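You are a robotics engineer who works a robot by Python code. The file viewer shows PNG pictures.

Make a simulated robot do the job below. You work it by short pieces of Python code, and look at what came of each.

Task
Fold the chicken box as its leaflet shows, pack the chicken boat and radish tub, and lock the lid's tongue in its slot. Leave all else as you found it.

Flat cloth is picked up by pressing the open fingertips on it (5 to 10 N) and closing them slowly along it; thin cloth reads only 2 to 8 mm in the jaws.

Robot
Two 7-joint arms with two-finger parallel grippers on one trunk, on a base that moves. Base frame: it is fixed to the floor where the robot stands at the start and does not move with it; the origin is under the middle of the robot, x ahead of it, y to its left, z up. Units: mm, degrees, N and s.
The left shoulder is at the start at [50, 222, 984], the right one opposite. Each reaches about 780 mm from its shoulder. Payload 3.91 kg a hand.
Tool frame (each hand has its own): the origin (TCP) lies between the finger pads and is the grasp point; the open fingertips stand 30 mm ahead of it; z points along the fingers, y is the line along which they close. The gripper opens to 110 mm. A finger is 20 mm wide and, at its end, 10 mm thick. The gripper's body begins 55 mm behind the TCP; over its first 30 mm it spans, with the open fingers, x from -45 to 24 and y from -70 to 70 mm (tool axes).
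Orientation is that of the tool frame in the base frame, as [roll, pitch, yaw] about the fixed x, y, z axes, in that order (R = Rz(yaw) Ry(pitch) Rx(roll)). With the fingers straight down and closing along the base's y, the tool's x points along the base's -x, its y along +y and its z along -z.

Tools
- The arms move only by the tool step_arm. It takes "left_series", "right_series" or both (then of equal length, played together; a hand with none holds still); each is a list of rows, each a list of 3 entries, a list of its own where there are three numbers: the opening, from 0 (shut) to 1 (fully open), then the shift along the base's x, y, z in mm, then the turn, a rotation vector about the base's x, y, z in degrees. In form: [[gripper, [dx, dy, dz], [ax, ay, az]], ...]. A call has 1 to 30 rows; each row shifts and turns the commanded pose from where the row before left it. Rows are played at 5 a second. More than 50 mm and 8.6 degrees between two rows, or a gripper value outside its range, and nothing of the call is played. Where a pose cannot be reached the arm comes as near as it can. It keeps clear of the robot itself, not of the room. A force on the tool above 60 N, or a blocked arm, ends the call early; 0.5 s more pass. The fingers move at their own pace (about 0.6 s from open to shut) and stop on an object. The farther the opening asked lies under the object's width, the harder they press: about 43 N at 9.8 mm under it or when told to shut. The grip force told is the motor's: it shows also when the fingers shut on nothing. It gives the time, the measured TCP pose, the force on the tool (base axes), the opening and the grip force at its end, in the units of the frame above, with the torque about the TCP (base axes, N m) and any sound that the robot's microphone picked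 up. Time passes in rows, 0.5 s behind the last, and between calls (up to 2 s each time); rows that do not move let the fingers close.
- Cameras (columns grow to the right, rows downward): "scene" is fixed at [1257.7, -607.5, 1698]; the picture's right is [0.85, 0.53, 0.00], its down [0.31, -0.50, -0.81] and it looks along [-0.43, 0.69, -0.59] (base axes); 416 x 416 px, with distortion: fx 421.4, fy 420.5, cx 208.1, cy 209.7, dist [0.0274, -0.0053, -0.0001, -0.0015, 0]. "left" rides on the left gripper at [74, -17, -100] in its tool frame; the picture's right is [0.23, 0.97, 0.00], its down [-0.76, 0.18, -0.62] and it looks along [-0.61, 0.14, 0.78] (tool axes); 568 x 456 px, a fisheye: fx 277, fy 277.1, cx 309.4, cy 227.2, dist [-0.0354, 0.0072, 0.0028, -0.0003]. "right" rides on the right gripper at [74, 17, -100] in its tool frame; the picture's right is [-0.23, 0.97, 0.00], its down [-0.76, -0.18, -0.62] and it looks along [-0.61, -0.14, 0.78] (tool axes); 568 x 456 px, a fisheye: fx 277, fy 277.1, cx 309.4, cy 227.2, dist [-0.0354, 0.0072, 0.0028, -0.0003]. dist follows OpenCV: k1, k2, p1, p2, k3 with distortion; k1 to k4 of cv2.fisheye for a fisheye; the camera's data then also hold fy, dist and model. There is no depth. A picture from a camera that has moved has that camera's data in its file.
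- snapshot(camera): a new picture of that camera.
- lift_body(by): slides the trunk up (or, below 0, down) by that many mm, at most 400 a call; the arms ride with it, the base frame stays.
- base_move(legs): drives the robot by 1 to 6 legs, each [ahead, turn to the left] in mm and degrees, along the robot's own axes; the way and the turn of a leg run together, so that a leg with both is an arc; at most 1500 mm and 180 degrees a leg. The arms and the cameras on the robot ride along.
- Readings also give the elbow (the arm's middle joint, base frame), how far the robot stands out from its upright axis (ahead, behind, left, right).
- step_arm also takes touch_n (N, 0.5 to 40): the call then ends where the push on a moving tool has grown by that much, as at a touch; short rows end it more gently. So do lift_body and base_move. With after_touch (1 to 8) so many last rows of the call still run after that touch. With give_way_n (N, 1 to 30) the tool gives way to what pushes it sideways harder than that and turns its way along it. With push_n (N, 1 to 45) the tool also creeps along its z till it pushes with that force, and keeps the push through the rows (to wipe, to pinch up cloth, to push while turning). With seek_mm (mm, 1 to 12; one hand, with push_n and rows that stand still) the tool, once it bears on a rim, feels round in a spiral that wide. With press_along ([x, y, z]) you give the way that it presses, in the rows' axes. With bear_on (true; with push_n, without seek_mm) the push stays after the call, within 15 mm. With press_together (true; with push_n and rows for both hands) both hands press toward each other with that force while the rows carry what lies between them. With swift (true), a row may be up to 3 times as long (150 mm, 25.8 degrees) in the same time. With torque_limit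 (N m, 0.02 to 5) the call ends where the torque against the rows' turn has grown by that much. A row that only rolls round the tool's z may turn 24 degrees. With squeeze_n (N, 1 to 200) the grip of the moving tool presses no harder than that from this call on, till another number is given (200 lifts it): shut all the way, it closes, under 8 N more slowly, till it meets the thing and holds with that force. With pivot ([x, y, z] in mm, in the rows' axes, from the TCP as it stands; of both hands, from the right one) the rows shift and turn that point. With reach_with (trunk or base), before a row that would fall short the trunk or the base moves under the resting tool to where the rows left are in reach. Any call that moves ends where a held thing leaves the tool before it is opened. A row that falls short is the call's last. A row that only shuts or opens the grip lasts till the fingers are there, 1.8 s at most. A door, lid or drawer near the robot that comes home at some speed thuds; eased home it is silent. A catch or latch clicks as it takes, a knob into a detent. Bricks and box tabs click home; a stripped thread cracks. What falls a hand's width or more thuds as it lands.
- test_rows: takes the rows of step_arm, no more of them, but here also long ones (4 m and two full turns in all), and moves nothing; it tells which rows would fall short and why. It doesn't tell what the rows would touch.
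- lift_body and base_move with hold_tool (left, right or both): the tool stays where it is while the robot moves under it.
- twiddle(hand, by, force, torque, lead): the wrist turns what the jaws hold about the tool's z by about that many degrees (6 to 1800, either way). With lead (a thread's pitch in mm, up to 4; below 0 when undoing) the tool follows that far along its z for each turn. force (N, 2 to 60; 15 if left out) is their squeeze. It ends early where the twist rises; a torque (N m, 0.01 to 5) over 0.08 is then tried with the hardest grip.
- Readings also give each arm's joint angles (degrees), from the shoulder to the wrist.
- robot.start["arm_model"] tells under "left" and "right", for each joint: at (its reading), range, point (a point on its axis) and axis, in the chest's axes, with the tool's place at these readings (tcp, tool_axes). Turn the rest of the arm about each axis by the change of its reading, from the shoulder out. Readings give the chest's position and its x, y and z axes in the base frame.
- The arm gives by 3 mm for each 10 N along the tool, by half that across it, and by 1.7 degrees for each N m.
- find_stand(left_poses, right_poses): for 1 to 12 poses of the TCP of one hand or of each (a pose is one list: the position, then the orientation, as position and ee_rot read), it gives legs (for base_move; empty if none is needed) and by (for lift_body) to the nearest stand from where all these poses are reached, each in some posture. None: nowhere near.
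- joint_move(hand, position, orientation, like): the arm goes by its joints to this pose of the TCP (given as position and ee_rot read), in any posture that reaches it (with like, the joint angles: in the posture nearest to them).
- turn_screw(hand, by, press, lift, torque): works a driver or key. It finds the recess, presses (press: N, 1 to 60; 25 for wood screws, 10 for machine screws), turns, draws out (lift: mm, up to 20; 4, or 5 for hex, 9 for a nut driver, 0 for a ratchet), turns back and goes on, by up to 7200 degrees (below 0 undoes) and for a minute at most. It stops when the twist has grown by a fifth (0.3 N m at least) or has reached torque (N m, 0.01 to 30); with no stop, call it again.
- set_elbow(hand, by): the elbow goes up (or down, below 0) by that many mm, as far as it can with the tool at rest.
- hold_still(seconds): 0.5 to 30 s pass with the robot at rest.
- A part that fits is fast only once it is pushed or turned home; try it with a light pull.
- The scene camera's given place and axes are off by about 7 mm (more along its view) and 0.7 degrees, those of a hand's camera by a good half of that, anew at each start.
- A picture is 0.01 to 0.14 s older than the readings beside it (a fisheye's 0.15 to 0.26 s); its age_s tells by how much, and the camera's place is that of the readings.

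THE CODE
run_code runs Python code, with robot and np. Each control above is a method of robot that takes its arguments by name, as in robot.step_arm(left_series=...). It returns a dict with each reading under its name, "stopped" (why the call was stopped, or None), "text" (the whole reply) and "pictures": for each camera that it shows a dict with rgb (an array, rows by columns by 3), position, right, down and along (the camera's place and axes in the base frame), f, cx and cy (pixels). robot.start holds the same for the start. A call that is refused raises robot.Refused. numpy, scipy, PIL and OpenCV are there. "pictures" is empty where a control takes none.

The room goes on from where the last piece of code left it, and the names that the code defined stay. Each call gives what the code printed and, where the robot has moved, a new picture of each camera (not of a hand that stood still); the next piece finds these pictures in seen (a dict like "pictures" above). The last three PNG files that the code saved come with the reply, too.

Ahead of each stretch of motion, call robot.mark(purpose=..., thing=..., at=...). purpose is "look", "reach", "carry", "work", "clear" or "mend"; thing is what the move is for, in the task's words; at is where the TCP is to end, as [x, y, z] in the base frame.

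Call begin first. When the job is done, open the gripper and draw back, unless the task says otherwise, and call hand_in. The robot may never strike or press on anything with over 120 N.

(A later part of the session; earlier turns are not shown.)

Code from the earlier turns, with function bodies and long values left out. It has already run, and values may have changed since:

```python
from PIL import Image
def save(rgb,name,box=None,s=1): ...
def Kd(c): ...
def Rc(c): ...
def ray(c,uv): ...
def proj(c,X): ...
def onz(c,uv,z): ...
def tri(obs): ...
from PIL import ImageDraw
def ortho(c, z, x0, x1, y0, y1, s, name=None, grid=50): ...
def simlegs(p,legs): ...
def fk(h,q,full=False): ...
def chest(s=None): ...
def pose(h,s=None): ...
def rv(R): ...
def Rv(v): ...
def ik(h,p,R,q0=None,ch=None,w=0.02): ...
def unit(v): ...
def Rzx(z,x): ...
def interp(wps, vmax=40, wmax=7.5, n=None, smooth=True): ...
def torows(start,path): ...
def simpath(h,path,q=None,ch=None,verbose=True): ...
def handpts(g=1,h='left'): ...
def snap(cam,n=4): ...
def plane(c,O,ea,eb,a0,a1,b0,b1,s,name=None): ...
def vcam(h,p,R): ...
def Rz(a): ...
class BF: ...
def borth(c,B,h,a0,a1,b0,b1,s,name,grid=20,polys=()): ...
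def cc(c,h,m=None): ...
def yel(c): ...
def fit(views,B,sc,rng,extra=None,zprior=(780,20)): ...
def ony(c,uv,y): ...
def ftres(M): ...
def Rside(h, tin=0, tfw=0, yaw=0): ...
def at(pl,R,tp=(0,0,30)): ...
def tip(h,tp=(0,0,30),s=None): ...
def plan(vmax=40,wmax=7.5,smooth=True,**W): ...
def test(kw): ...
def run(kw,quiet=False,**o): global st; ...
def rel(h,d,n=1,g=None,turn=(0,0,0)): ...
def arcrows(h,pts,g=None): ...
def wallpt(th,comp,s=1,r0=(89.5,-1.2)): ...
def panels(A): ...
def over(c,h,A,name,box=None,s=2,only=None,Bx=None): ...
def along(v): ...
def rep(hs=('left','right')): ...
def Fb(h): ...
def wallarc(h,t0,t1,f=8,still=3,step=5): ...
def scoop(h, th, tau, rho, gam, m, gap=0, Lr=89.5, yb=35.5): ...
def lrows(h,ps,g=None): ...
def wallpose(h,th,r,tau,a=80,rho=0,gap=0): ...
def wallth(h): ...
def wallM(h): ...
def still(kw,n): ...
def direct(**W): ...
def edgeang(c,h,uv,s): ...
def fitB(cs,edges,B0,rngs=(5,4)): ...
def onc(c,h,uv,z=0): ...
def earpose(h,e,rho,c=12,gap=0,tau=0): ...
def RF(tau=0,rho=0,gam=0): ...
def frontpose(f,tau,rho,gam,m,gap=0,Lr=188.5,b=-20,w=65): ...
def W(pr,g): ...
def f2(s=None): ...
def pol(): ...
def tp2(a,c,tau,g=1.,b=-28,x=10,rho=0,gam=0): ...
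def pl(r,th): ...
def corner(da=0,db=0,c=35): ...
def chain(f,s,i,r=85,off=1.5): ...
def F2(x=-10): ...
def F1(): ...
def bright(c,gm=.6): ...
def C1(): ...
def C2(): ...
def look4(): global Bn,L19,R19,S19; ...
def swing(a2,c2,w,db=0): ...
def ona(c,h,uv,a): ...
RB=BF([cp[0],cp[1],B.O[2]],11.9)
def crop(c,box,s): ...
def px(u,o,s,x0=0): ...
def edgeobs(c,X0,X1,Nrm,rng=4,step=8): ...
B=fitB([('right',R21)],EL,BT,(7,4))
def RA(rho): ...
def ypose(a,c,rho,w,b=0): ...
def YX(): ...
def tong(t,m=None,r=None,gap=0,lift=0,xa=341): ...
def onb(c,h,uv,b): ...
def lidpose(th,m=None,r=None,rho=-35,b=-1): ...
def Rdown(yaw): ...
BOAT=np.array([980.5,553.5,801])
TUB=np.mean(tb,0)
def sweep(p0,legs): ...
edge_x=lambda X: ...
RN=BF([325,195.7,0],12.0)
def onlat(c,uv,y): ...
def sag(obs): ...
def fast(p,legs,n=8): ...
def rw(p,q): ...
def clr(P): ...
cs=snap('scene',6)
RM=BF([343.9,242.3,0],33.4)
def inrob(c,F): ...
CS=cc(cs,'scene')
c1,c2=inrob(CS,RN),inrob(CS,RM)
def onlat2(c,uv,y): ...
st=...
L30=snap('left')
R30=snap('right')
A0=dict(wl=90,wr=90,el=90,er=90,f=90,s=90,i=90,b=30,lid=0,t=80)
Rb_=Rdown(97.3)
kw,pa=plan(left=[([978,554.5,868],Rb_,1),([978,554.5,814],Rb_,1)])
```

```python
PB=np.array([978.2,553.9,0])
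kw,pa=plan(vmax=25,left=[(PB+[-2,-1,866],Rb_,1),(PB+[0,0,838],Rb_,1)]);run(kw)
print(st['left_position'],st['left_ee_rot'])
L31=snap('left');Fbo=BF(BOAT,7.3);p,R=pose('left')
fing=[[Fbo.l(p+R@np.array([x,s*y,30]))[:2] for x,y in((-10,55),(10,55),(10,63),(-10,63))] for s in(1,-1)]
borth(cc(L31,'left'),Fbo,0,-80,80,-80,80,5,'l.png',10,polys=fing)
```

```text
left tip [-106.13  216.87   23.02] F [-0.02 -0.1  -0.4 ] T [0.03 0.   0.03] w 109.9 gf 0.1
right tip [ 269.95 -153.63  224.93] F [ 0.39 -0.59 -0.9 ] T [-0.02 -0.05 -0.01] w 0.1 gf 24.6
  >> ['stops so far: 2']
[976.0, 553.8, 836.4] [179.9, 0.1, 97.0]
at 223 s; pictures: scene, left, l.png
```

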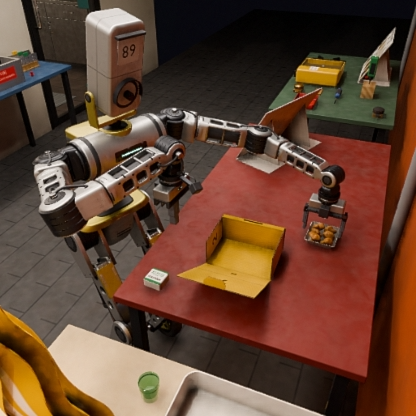

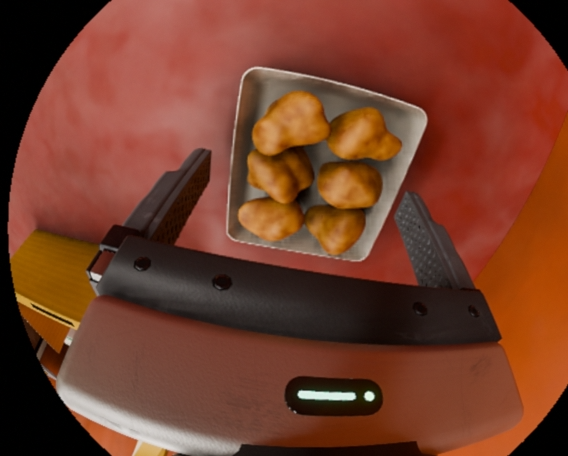

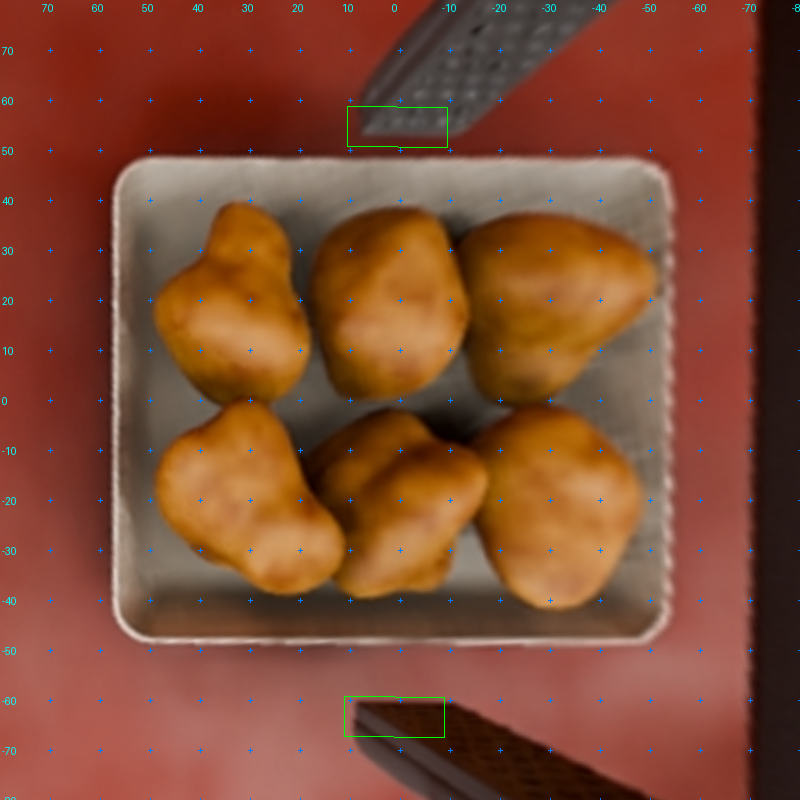

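```python
d=Fbo.R@np.array([3.8,0.8,0])
run({'left_series':[[1,(d+[0,0,-3]).tolist(),[0,0,0]]]+[[1,[0,0,-4.2],[0,0,0]]]*5},touch_n=5,quiet=True)
print(st['left_position'],st['stopped'],st['left_force'])
if st['stopped'] is None:
    run({'left_series':[[0,[0,0,0],[0,0,0]]]*2},squeeze_n=20)
    La=snap('left')
    robot.mark(purpose='carry',thing='chicken boat',at=at([92,30,4],Rdown(B.psi+180)).round(1).tolist())
    run(still({'left_series':[[0,[0,0,5],[0,0,0]],[0,[0,0,8],[0,0,0]]]},3))
    Lb=snap('left')
    Image.fromarray(np.hstack([np.asarray(crop(c,(150,20,480,280),2)) for c in(La,Lb)])).save('l.png')
    print(st['left_position'])
```

```text
[980.0, 556.5, 814.5] None [-1.0, 0.8, -0.3]
left tip [-107.81  221.58    1.02] F [-0.1  -0.15  0.11] T [ 0.01 -0.01  0.  ] w 99.3 gf 16.6
right tip [ 270.07 -153.55  224.93] F [ 0.09  0.05 -0.05] T [ 0.01 -0.01 -0.01] w 0.1 gf 24.6
  >> ['stops so far: 2']
left tip [-106.44  221.82   12.62] F [ 0.27 -0.3  -1.25] T [0. 0. 0.] w 99.3 gf 16.7
right tip [ 269.99 -153.43  224.83] F [ 0.01 -0.    0.34] T [-0.02 -0.01  0.  ] w 0.1 gf 24.9
  >> ['stops so far: 2']
[980.7, 555.0, 826.0]
at 227 s; pictures: scene, left, l.png
```

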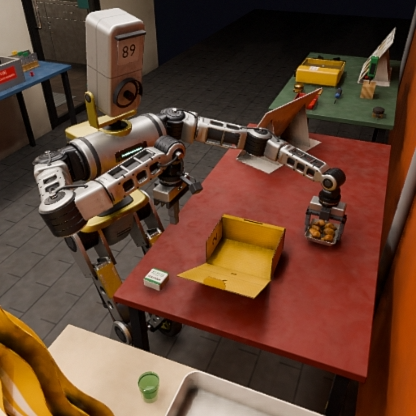

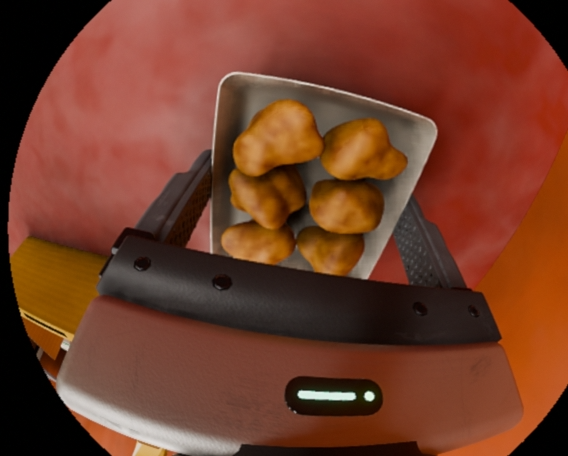

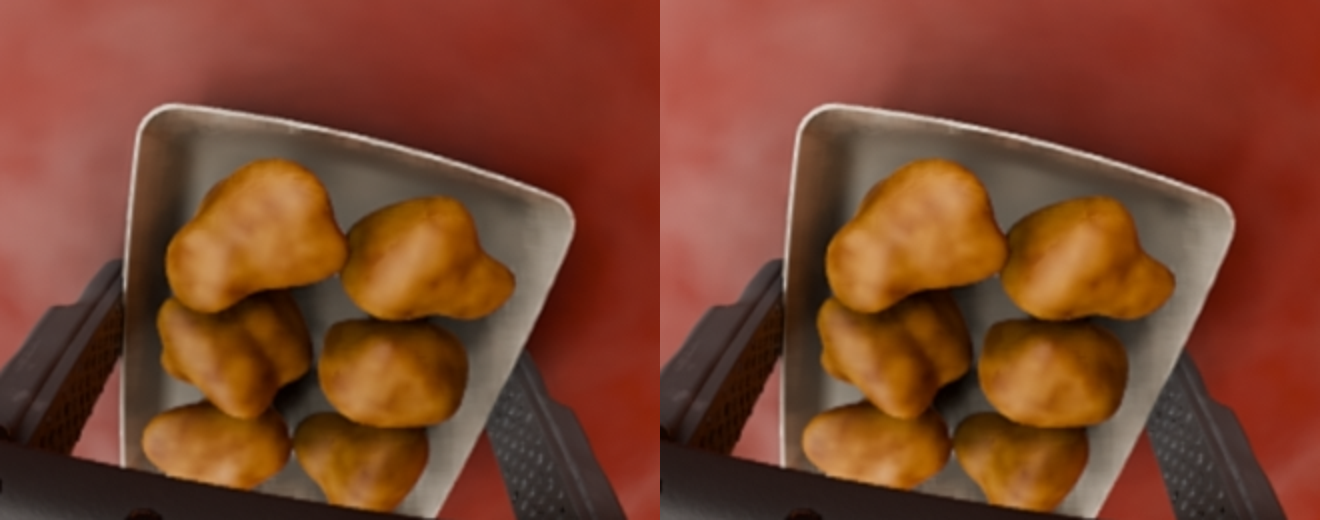

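```python
RP=Rdown(B.psi+180)
W=[(at([-102,217,70],Rb_),Rb_,0),(at([-65,180,112],Rb_),Rb_,0),(at([70,48,112],RP),RP,0),(at([89,30,98],RP),RP,0),(at([89,30,72],RP),RP,0)]
kw,pa=plan(vmax=26,left=W);print(len(kw['left_series']),test(kw))
run(kw)
L32=snap('left');over(L32,'left',A0,'l.png',None,2,only=('floor','wl','wr','s','slot','i'))
```

```text
15 every row is in reach
left tip [90.3  29.67 70.72] F [ 0.78  0.35 -1.7 ] T [-0.    0.04 -0.02] w 99.3 gf 16.6
right tip [ 269.99 -153.43  224.83] F [-1.08  0.72  0.1 ] T [-0.01 -0.04  0.  ] w 0.1 gf 24.0
  >> ['stops so far: 2']
at 231 s; pictures: scene, left, l.png
```

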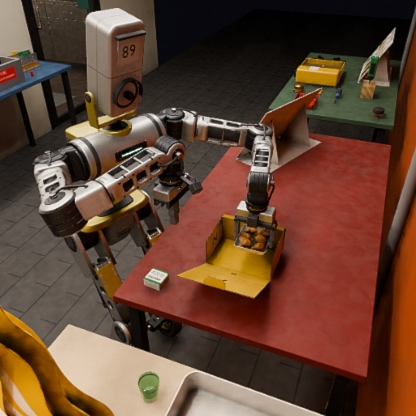

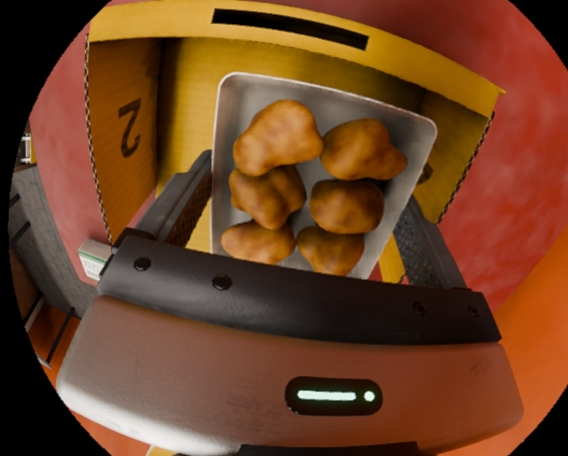

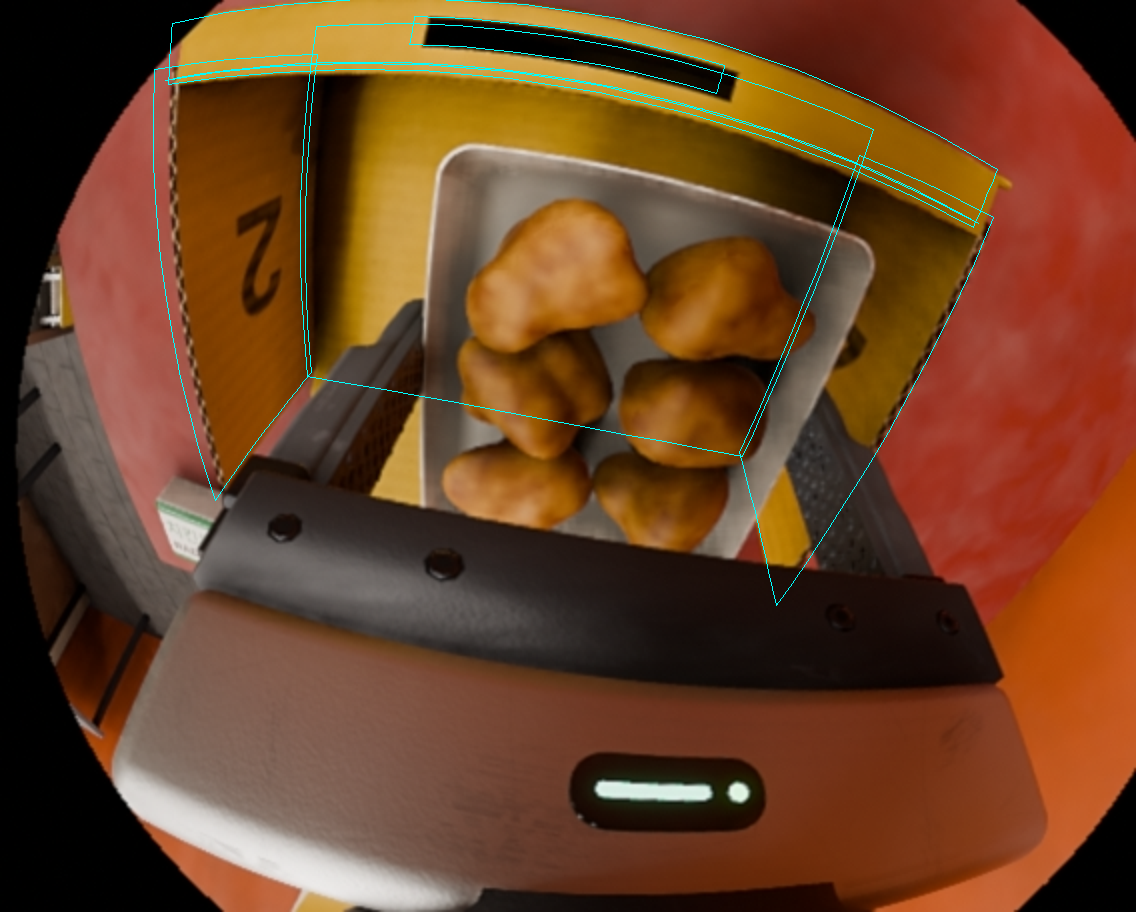

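```python
run(rel('left',[0,1,-55],3),quiet=True);print(tip('left'),Fb('left'))
run(rel('left',[0,0,-15],6),touch_n=3)
L33=snap('left');over(L33,'left',None,'l.png',None,2)
```

```text
[90.13 31.94 16.52] [ 1.    0.41 -1.8 ]
left tip [89.31 31.9   4.22] F [ 0.27 -0.16 -2.1 ] T [-0.03  0.01 -0.01] w 99.3 gf 16.9
right tip [ 270.09 -153.45  224.83] F [ 0.45 -0.29  0.8 ] T [0.   0.02 0.02] w 0.1 gf 24.3
  >> ['stops so far: 2', "stopped in row 6 (left hand): the force on the tool changed by as much as was asked; the commanded pose now lies on the row's line, as far along as th"]
at 234 s; pictures: scene, left, l.png
```

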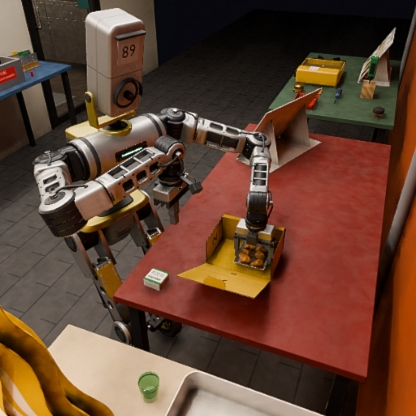

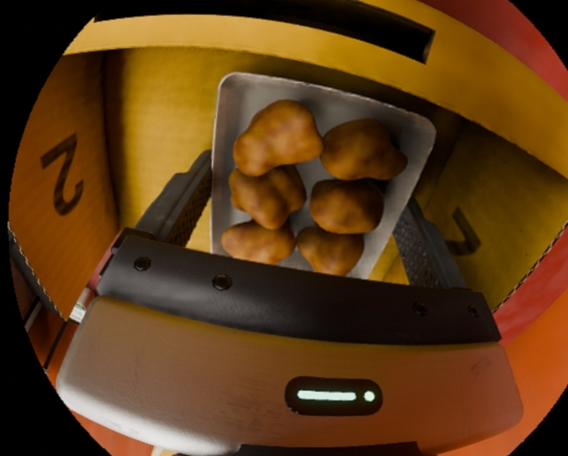

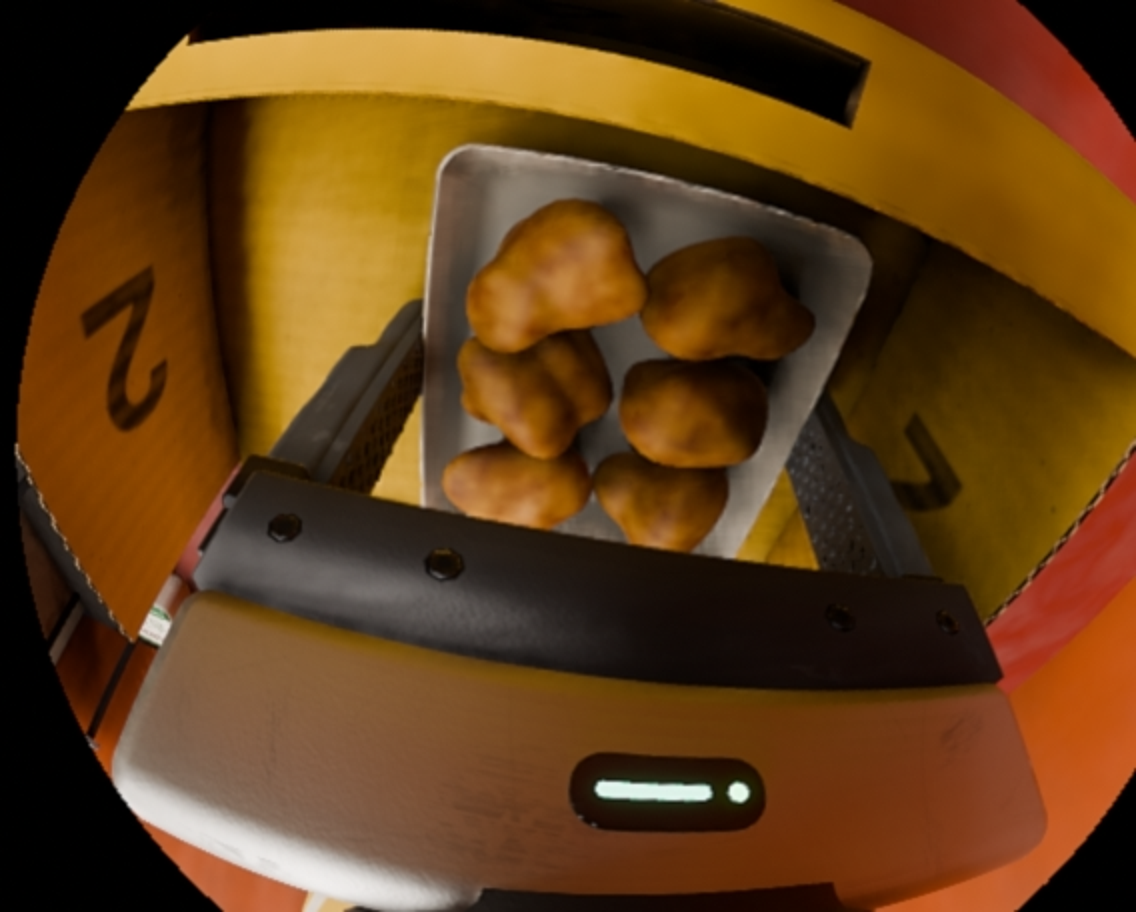

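```python
RBr=B.R@Rv([0,-40,0])@B.R.T@RP;print('tool z in box',RBr[:,2]@B.R)
CN=(-10,0,30)
TB=BF(TUB,7).w([1.5,1,0]);Rt=Rdown(6.5)
robot.mark(purpose='clear',thing='chicken boat',at=at([-2,-25,74],RBr,CN).round(1).tolist())
run({'left_series':[[0.98,[0,0,0],[0,0,0]]]*2},quiet=True);print(st['left_grip_width'],Fb('left'))
t=tip('left')
Rm=B.R@Rv([0,-25,0])@B.R.T@RP
W=[(at([t[0],t[1],40],RP),RP,.98),(at([t[0]-4,t[1]-2,85],RP),RP,.98),(at([45,15,114],RP),RP,.98),(at([-18,-15,112],Rm),Rm,.98),(at([-14,-25,84],RBr,CN),RBr,.98),(at([-6,-25,75],RBr,CN),RBr,.98)]
kw,pa=plan(vmax=30,left=W,right=[([TB[0],TB[1],848],Rt,.76)]);print(len(kw['left_series']),test(kw))
for p,R,g in pa['left']: print(B.l(p+R@np.array([10,0,30])),B.l(p+R@np.array([-10,0,30])))
print(simpath('left',pa['left'],verbose=False)[-1],simpath('right',pa['right'],verbose=False)[-1])
```

```text
tool z in box [ 0.64  0.   -0.77]
107.5 [-0.1  -0.07 -0.75]
11 every row is in reach
[78.91 30.57 33.43] [98.91 30.57 33.44]
[77.93 30.05 62.23] [97.93 30.05 62.23]
[74.15 28.25 87.37] [94.15 28.25 87.37]
[ 53.93  21.47 107.36] [ 73.93  21.47 107.36]
[ 30.29  12.97 113.68] [ 50.28  12.97 114.3 ]
[  9.42   4.28 112.27] [ 29.19   4.28 115.27]
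[-10.92  -4.65 110.57] [  8.35  -4.65 115.92]
[-24.75 -12.54 108.6 ] [ -6.26 -12.54 116.21]
[-29.04 -18.86 102.14] [-11.59 -18.86 111.92]
[-30.41 -23.99  82.51] [-14.26 -23.99  94.3 ]
[-21.32 -25.    62.14] [ -6. -25.  75.]
(array([ 60.99,  87.97, -80.09, 120.62, 110.22, -43.65, -50.61]), np.float64(0.0011653454422258453), np.float64(0.0009945741092638187)) (array([  76.12,   38.5 ,  -92.3 ,  126.55,   74.74,  -87.75, -109.  ]), np.float64(0.00024362125383315436), np.float64(0.0))
at 234 s; pictures: scene, left
```

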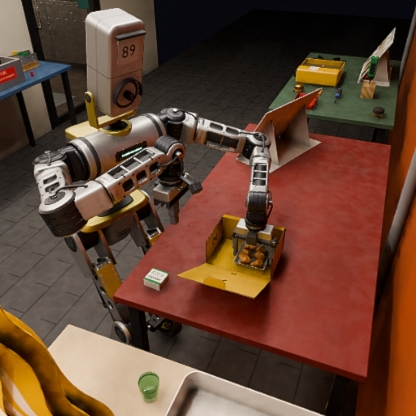

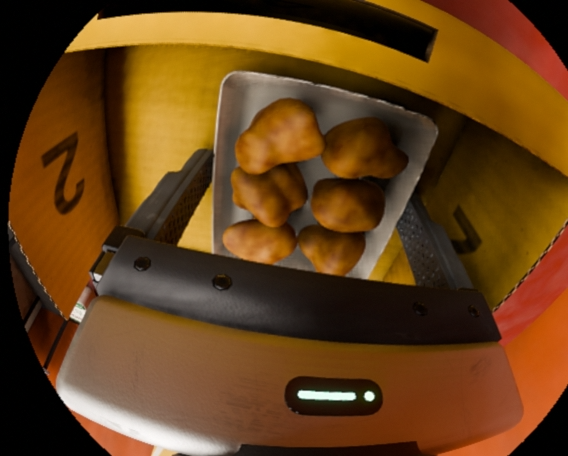

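```python
kw,pa=plan(vmax=22,left=W,right=[([TB[0],TB[1],848],Rt,.76)]);run(kw)
print(st['left_elbow'],st['right_position'],st['right_ee_rot'])
L34=snap('left');R34=snap('right');over(L34,'left',A0,'l.png',None,2,only=('f','s','slot'))
Ft=BF(TB,6.5);p,R=pose('right');w=st['right_grip_width']/2
fing=[[Ft.l(p+R@np.array([x,s*y,30]))[:2] for x,y in((-10,w),(10,w),(10,w+8),(-10,w+8))] for s in(1,-1)]
borth(cc(R34,'right'),Ft,0,-70,70,-70,70,6,'r.png',10,polys=fing)
```

```text
left tip [-13.98 -24.67  65.94] F [-0.41 -0.02 -1.1 ] T [ 0.02  0.01 -0.02] w 107.5 gf 0.1
right tip [ 291.46 -211.83   34.42] F [-0.06  0.22  0.1 ] T [-0.06  0.02 -0.01] w 84.0 gf 0.0
  >> ['stops so far: 2']
[522.0, 733.9, 1101.9] [632.5, 80.6, 847.8] [-179.9, 0.0, 6.4]
at 237 s; pictures: scene, right, left, l.png, r.png
```

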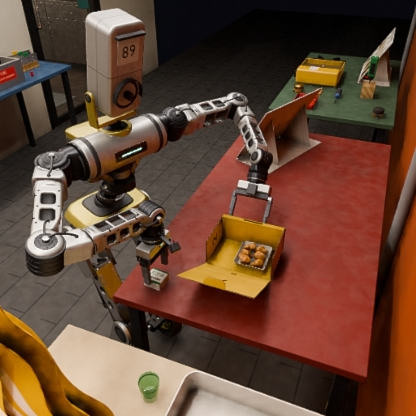

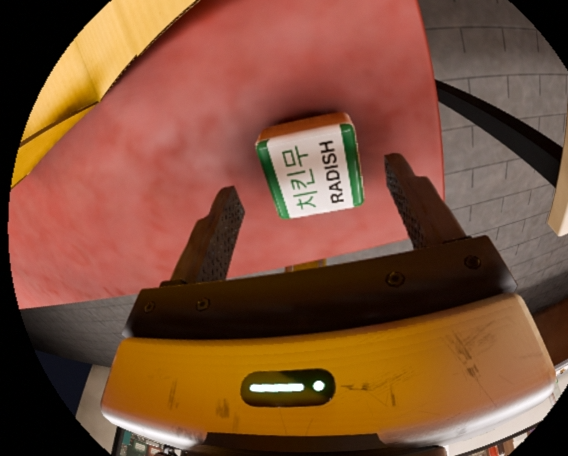

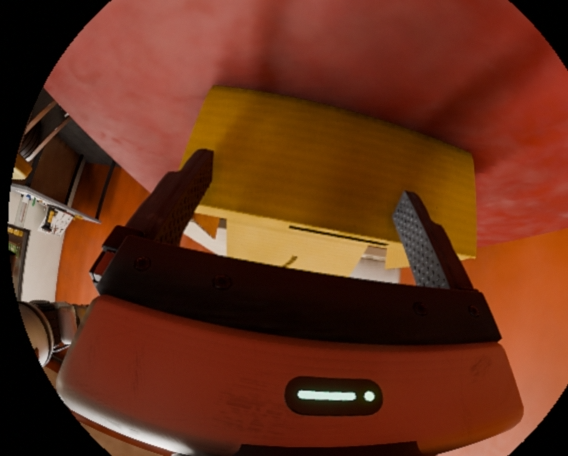

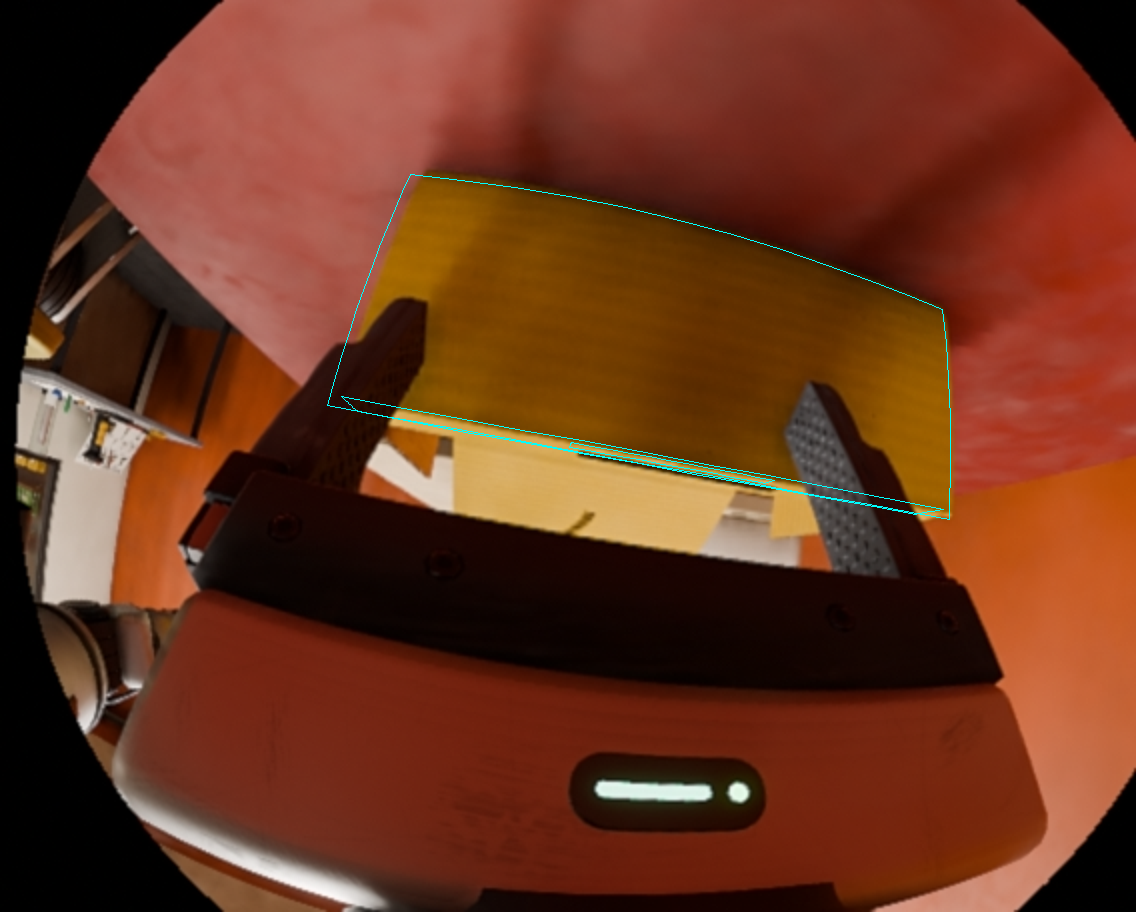

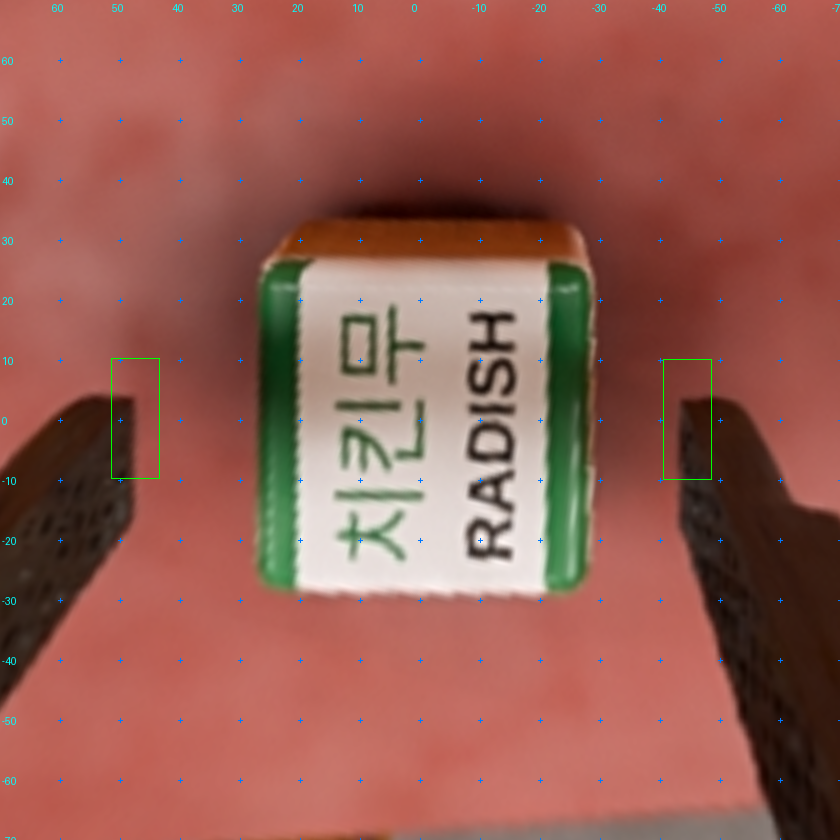

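```python
p,R=pose('right');pg=p+Ft.R@np.array([-1.5,-2,0]);pg[2]=816
robot.mark(purpose='reach',thing='radish tub',at=pg.round(1).tolist())
kw,pa=plan(vmax=12,right=[(pg,Rt,.76)]);run(kw,quiet=True);print(st['right_position'],st['right_force'])
run({'right_series':[[0,[0,0,0],[0,0,0]]]*2},squeeze_n=28)
Ra=snap('right')
robot.mark(purpose='carry',thing='radish tub',at=at([90,-57,6],RA(0)).round(1).tolist())
run(still({'right_series':[[0,[0,0,5],[0,0,0]],[0,[0,0,8],[0,0,0]]]},3))
Rb=snap('right')
Image.fromarray(np.hstack([np.asarray(crop(c,(170,70,460,280),2)) for c in(Ra,Rb)])).save('r.png')
```

```text
[632.0, 77.2, 815.9] [-0.1, 0.4, -0.4]
left tip [-14.22 -24.72  65.74] F [ 0.02 -0.02  0.2 ] T [0.03 0.01 0.01] w 107.5 gf 0.0
right tip [ 294.98 -213.12    2.52] F [-0.01  0.04 -0.09] T [ 0.02 -0.02 -0.01] w 57.3 gf 25.4
  >> ['stops so far: 2']
left tip [-14.22 -24.72  65.74] F [ 0.25 -0.02 -0.16] T [ 0.03 -0.02  0.  ] w 107.5 gf 0.1
right tip [ 294.43 -211.28   17.12] F [-0.26  0.24 -0.72] T [-0.03  0.03 -0.03] w 57.3 gf 25.0
  >> ['stops so far: 2']
at 241 s; pictures: scene, right, r.png
```

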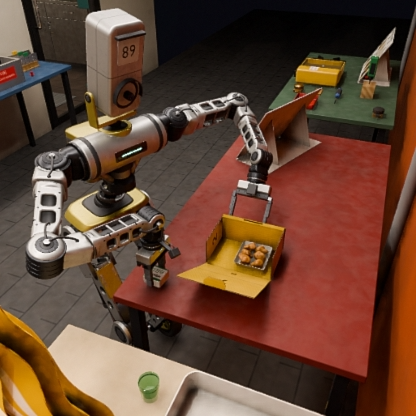

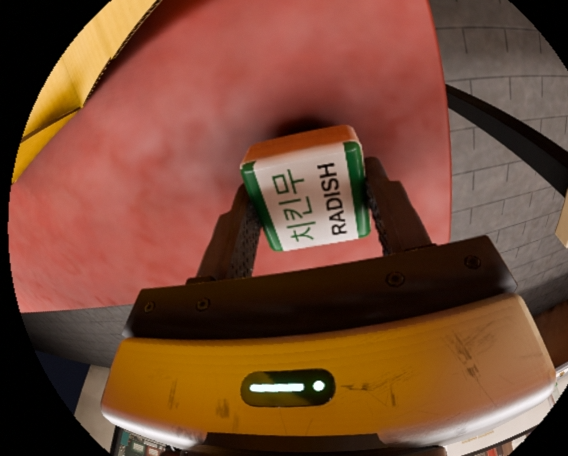

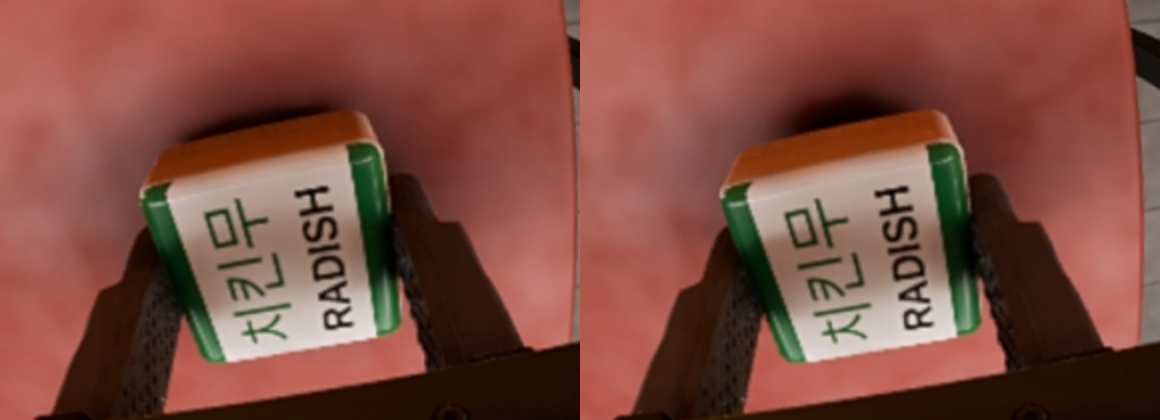

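```python
R0=RA(0)
W=[(at([275,-203,70],Rt),Rt,0),(at([215,-165,112],R0),R0,0),(at([108,-70,114],R0),R0,0),(at([90,-57,98],R0),R0,0),(at([90,-57,45],R0),R0,0)]
kw,pa=plan(vmax=26,right=W);print(len(kw['right_series']),test(kw))
run(kw)
R35=snap('right');over(R35,'right',A0,'r.png',None,2,only=('floor','wl','wr','s','slot','i'))
borth(cc(R35,'right'),B,21,0,180,-110,110,4,'o.png',10)
```

```text
14 every row is in reach
left tip [-14.2  -24.62  65.84] F [-0.02 -0.1   0.  ] T [0.02 0.02 0.02] w 107.5 gf 0.1
right tip [ 89.73 -59.14  44.32] F [-0.31 -0.04 -2.1 ] T [ 0.01 -0.    0.01] w 57.3 gf 24.9
  >> ['stops so far: 2']
at 244 s; pictures: scene, right, r.png, o.png
```

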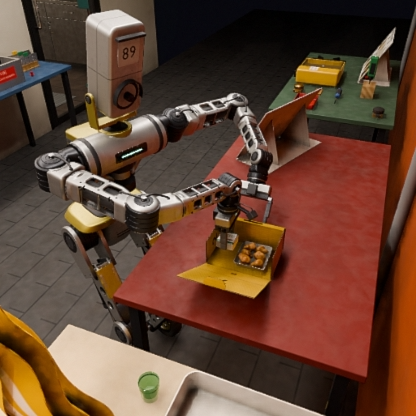

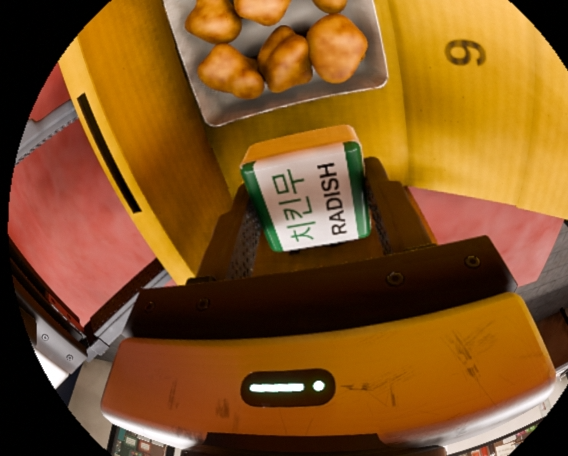

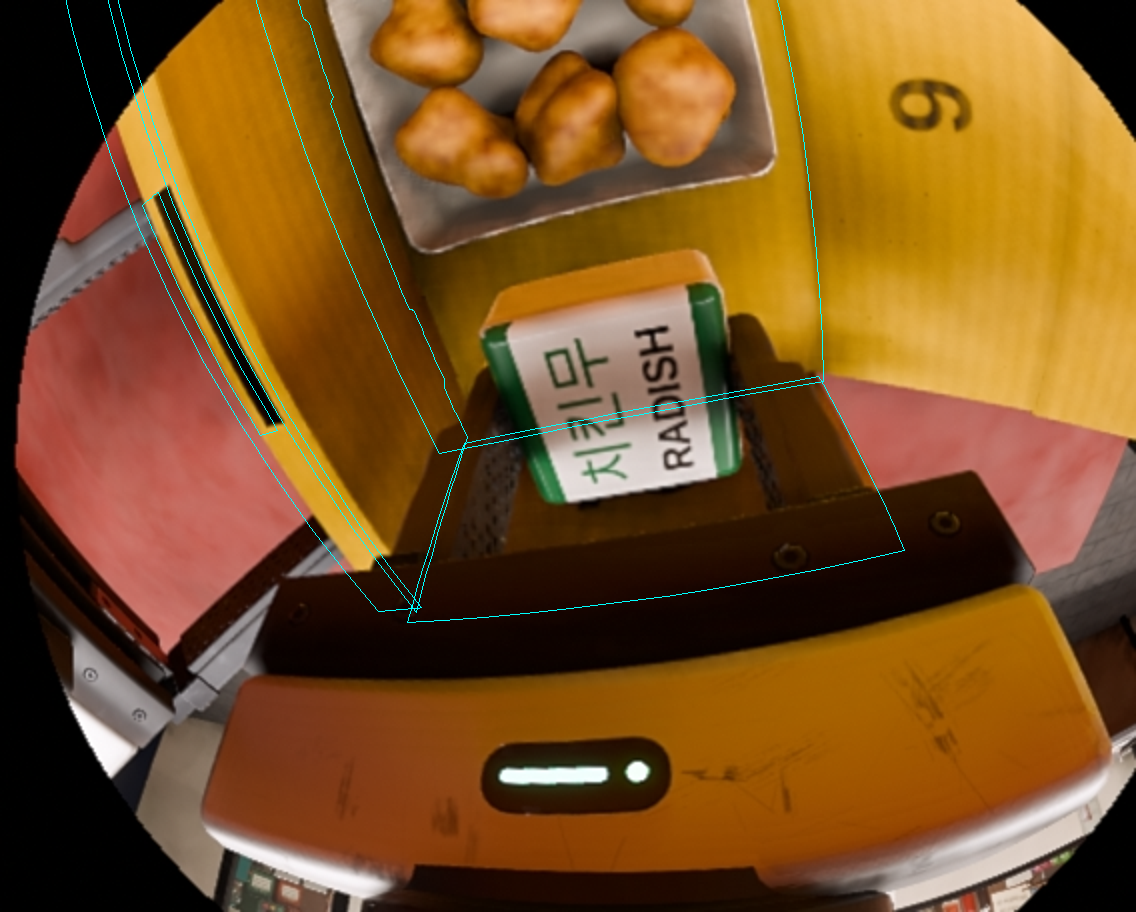

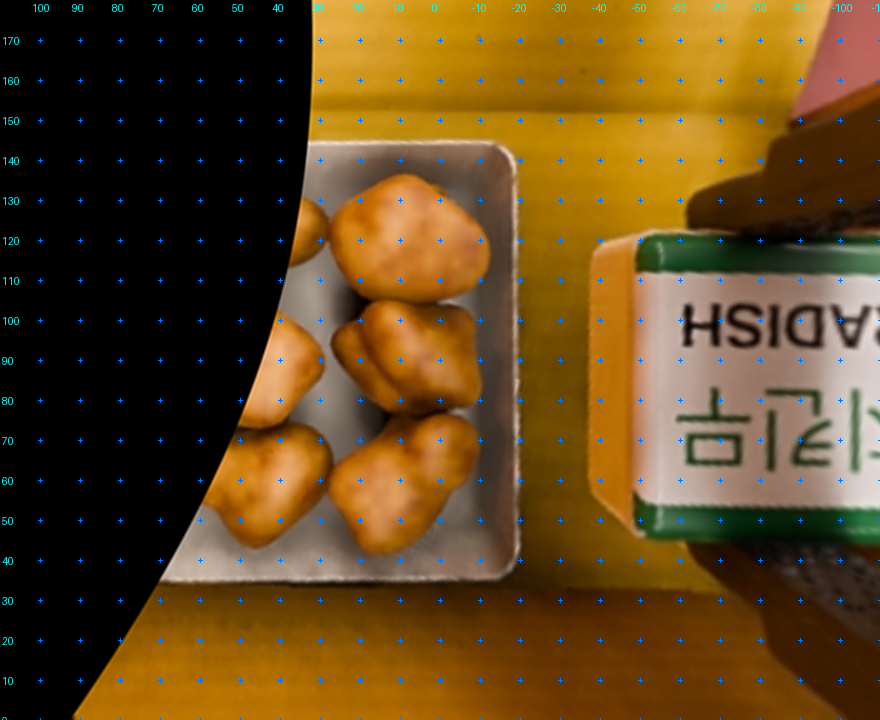

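```python
run(rel('right',[0,2.5,-28],2),quiet=True);print(tip('right'),Fb('right'))
run(rel('right',[0,0,-14],6),touch_n=3,quiet=True);t=tip('right');print(t,Fb('right'),st['stopped'])
if t[2]<8:
    robot.mark(purpose='clear',thing='radish tub',at=at([150,-55,150],R0).round(1).tolist())
    run({'right_series':[[0.63,[0,0,0],[0,0,0]]]*2},quiet=True)
    kw,pa=plan(vmax=32,right=[(at([t[0],t[1],50],R0),R0,.63),(at([105,-56,110],R0),R0,.63),(at([170,-52,165],RA(-8)),RA(-8),.63)]);run(kw)
R36=snap('right');S36=snap('scene');over(R36,'right',A0,'r.png',None,2,only=('floor','b','lid','t','s','slot'))
over(S36,'scene',A0,'s.png',(165,190,305,310),7,only=('b','lid','t','s'))
```

```text
[ 91.13 -56.45  16.02] [-0.63  0.43 -0.8 ]
[ 90.07 -56.08   5.72] [0.65 0.69 1.3 ] stopped in row 6 (right hand): the force on the tool changed by as much as was asked; the commanded pose now lies on the row's line, as far along as the tool got
left tip [-14.41 -24.68  65.74] F [ 0.   -0.51  0.9 ] T [-0.01 -0.01  0.02] w 107.5 gf 0.0
right tip [169.68 -51.8  164.5 ] F [-0.41 -0.02  0.3 ] T [-0.01 -0.03  0.  ] w 69.4 gf 0.0
  >> ['stops so far: 2']
at 249 s; pictures: scene, right, r.png, s.png
```

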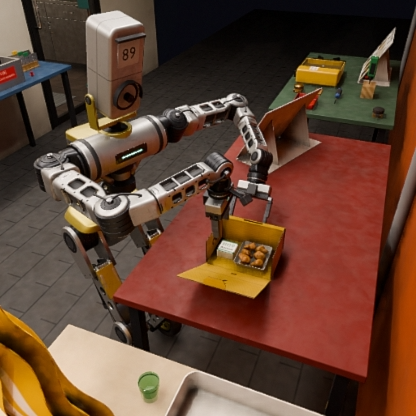

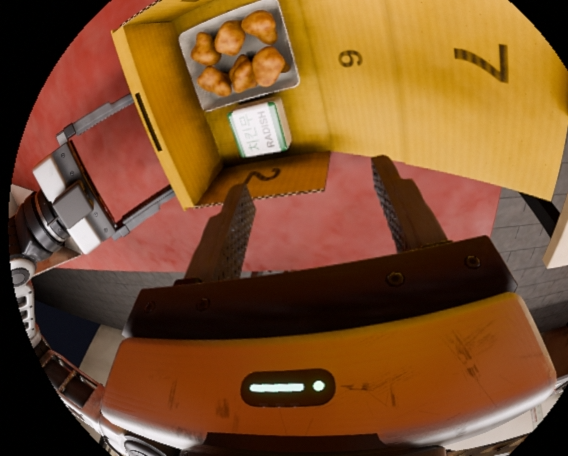

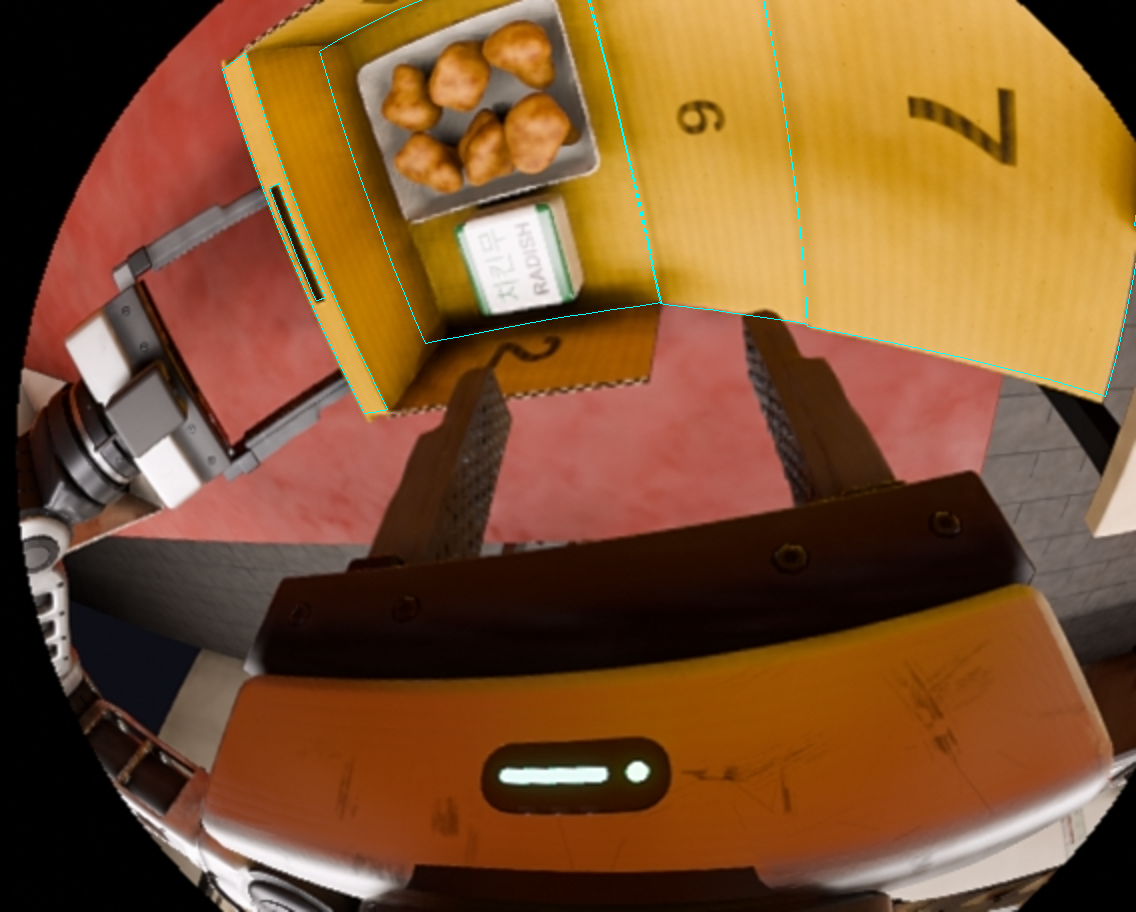

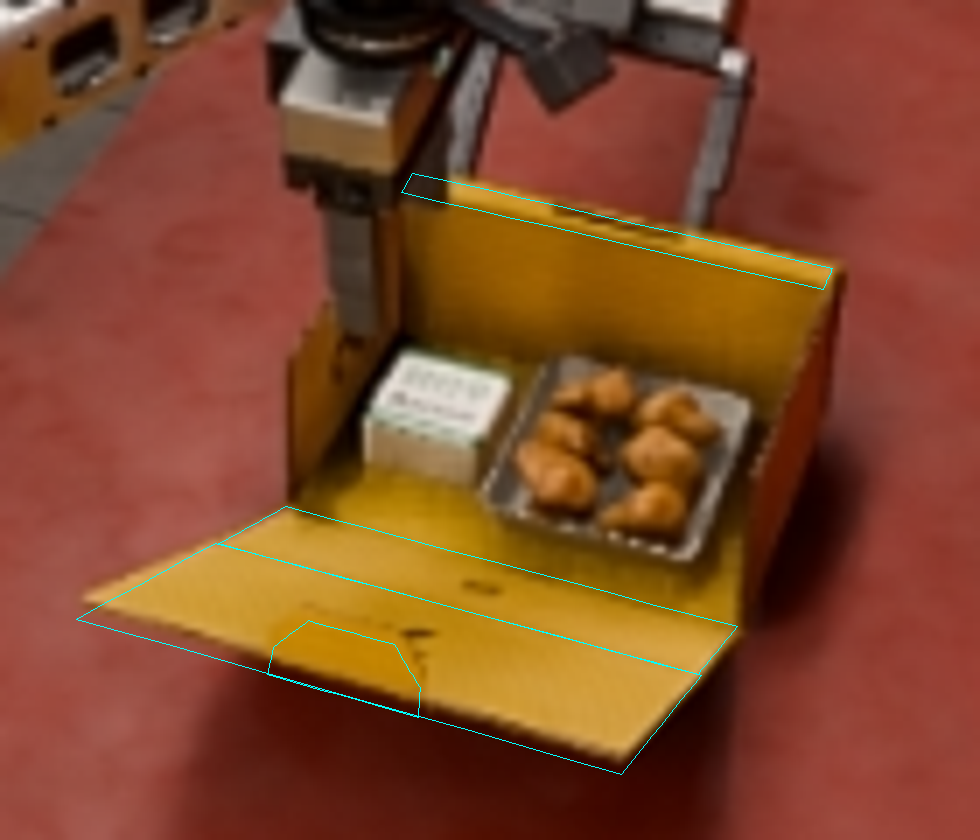

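```python
c30,c36,c35=cc(R30,'right'),cc(R36,'right'),cc(R35,'right');CS=cc(S36,'scene')
def P2(u,v): return (u/2-.5,v/2-.5)
def P3(u,v): return (u/3+20-.5,v/3-.5)
for nm,o in dict(lidend=[(c36,P2(1104,402)),(c30,P3(1147,167))],lidend3=[(c36,P2(1104,402)),(c30,P3(1147,167)),(CS,(176.2,274.9))],lidcrease=[(c36,P2(808,326)),(c30,P3(747,246))],back=[(c36,P2(661,303)),(c30,P3(596,296))],slotR=[(c36,P2(320,299)),(c30,P3(190,361)),(c35,P2(275,425))],slotL=[(c36,P2(277,186)),(c30,P3(137,242)),(c35,P2(160,190))],wallcorner=[(c36,P2(650,380)),(CS,(165+288/7-.5,190+357/7-.5))]).items():
    X,e=tri(o);print(nm,B.l(X),e)
print('left corner',tip('left',(-10,54,30)),tip('left',(-10,-54,30)))
# left fingers as seen by right cam
I=crop(R36,(40,70,220,250),6);d=ImageDraw.Draw(I);p,R=pose('left')
for s in(1,-1):
    uv=(proj(c36,np.array([p+R@np.array([-10,s*53.75,z]) for z in(30,-50)]))+.5-[40,70])*6;d.line([tuple(u) for u in uv],fill=(0,255,0))
I.save('r.png')
```

```text
lidend [ 365.68 -108.72  126.05] [1.2, 1.2]
lidend3 [ 364.76 -108.22  127.55] [1.4, 1.2, 0.4]
lidcrease [ 237.65 -108.38   43.54] [0.0, 0.0]
back [ 159.02 -106.57   -0.9 ] [0.2, 0.2]
slotR [  7.2  -32.16  82.78] [0.4, 1.8, 2.2]
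slotL [ 9.97 31.92 84.24] [0.4, 1.9, 2.0]
wallcorner [ 161.46 -103.38   91.36] [1.0, 1.0]
left corner [-6.72 29.34 71.98] [ -6.72 -78.66  72.27]
at 249 s; pictures: r.png
```

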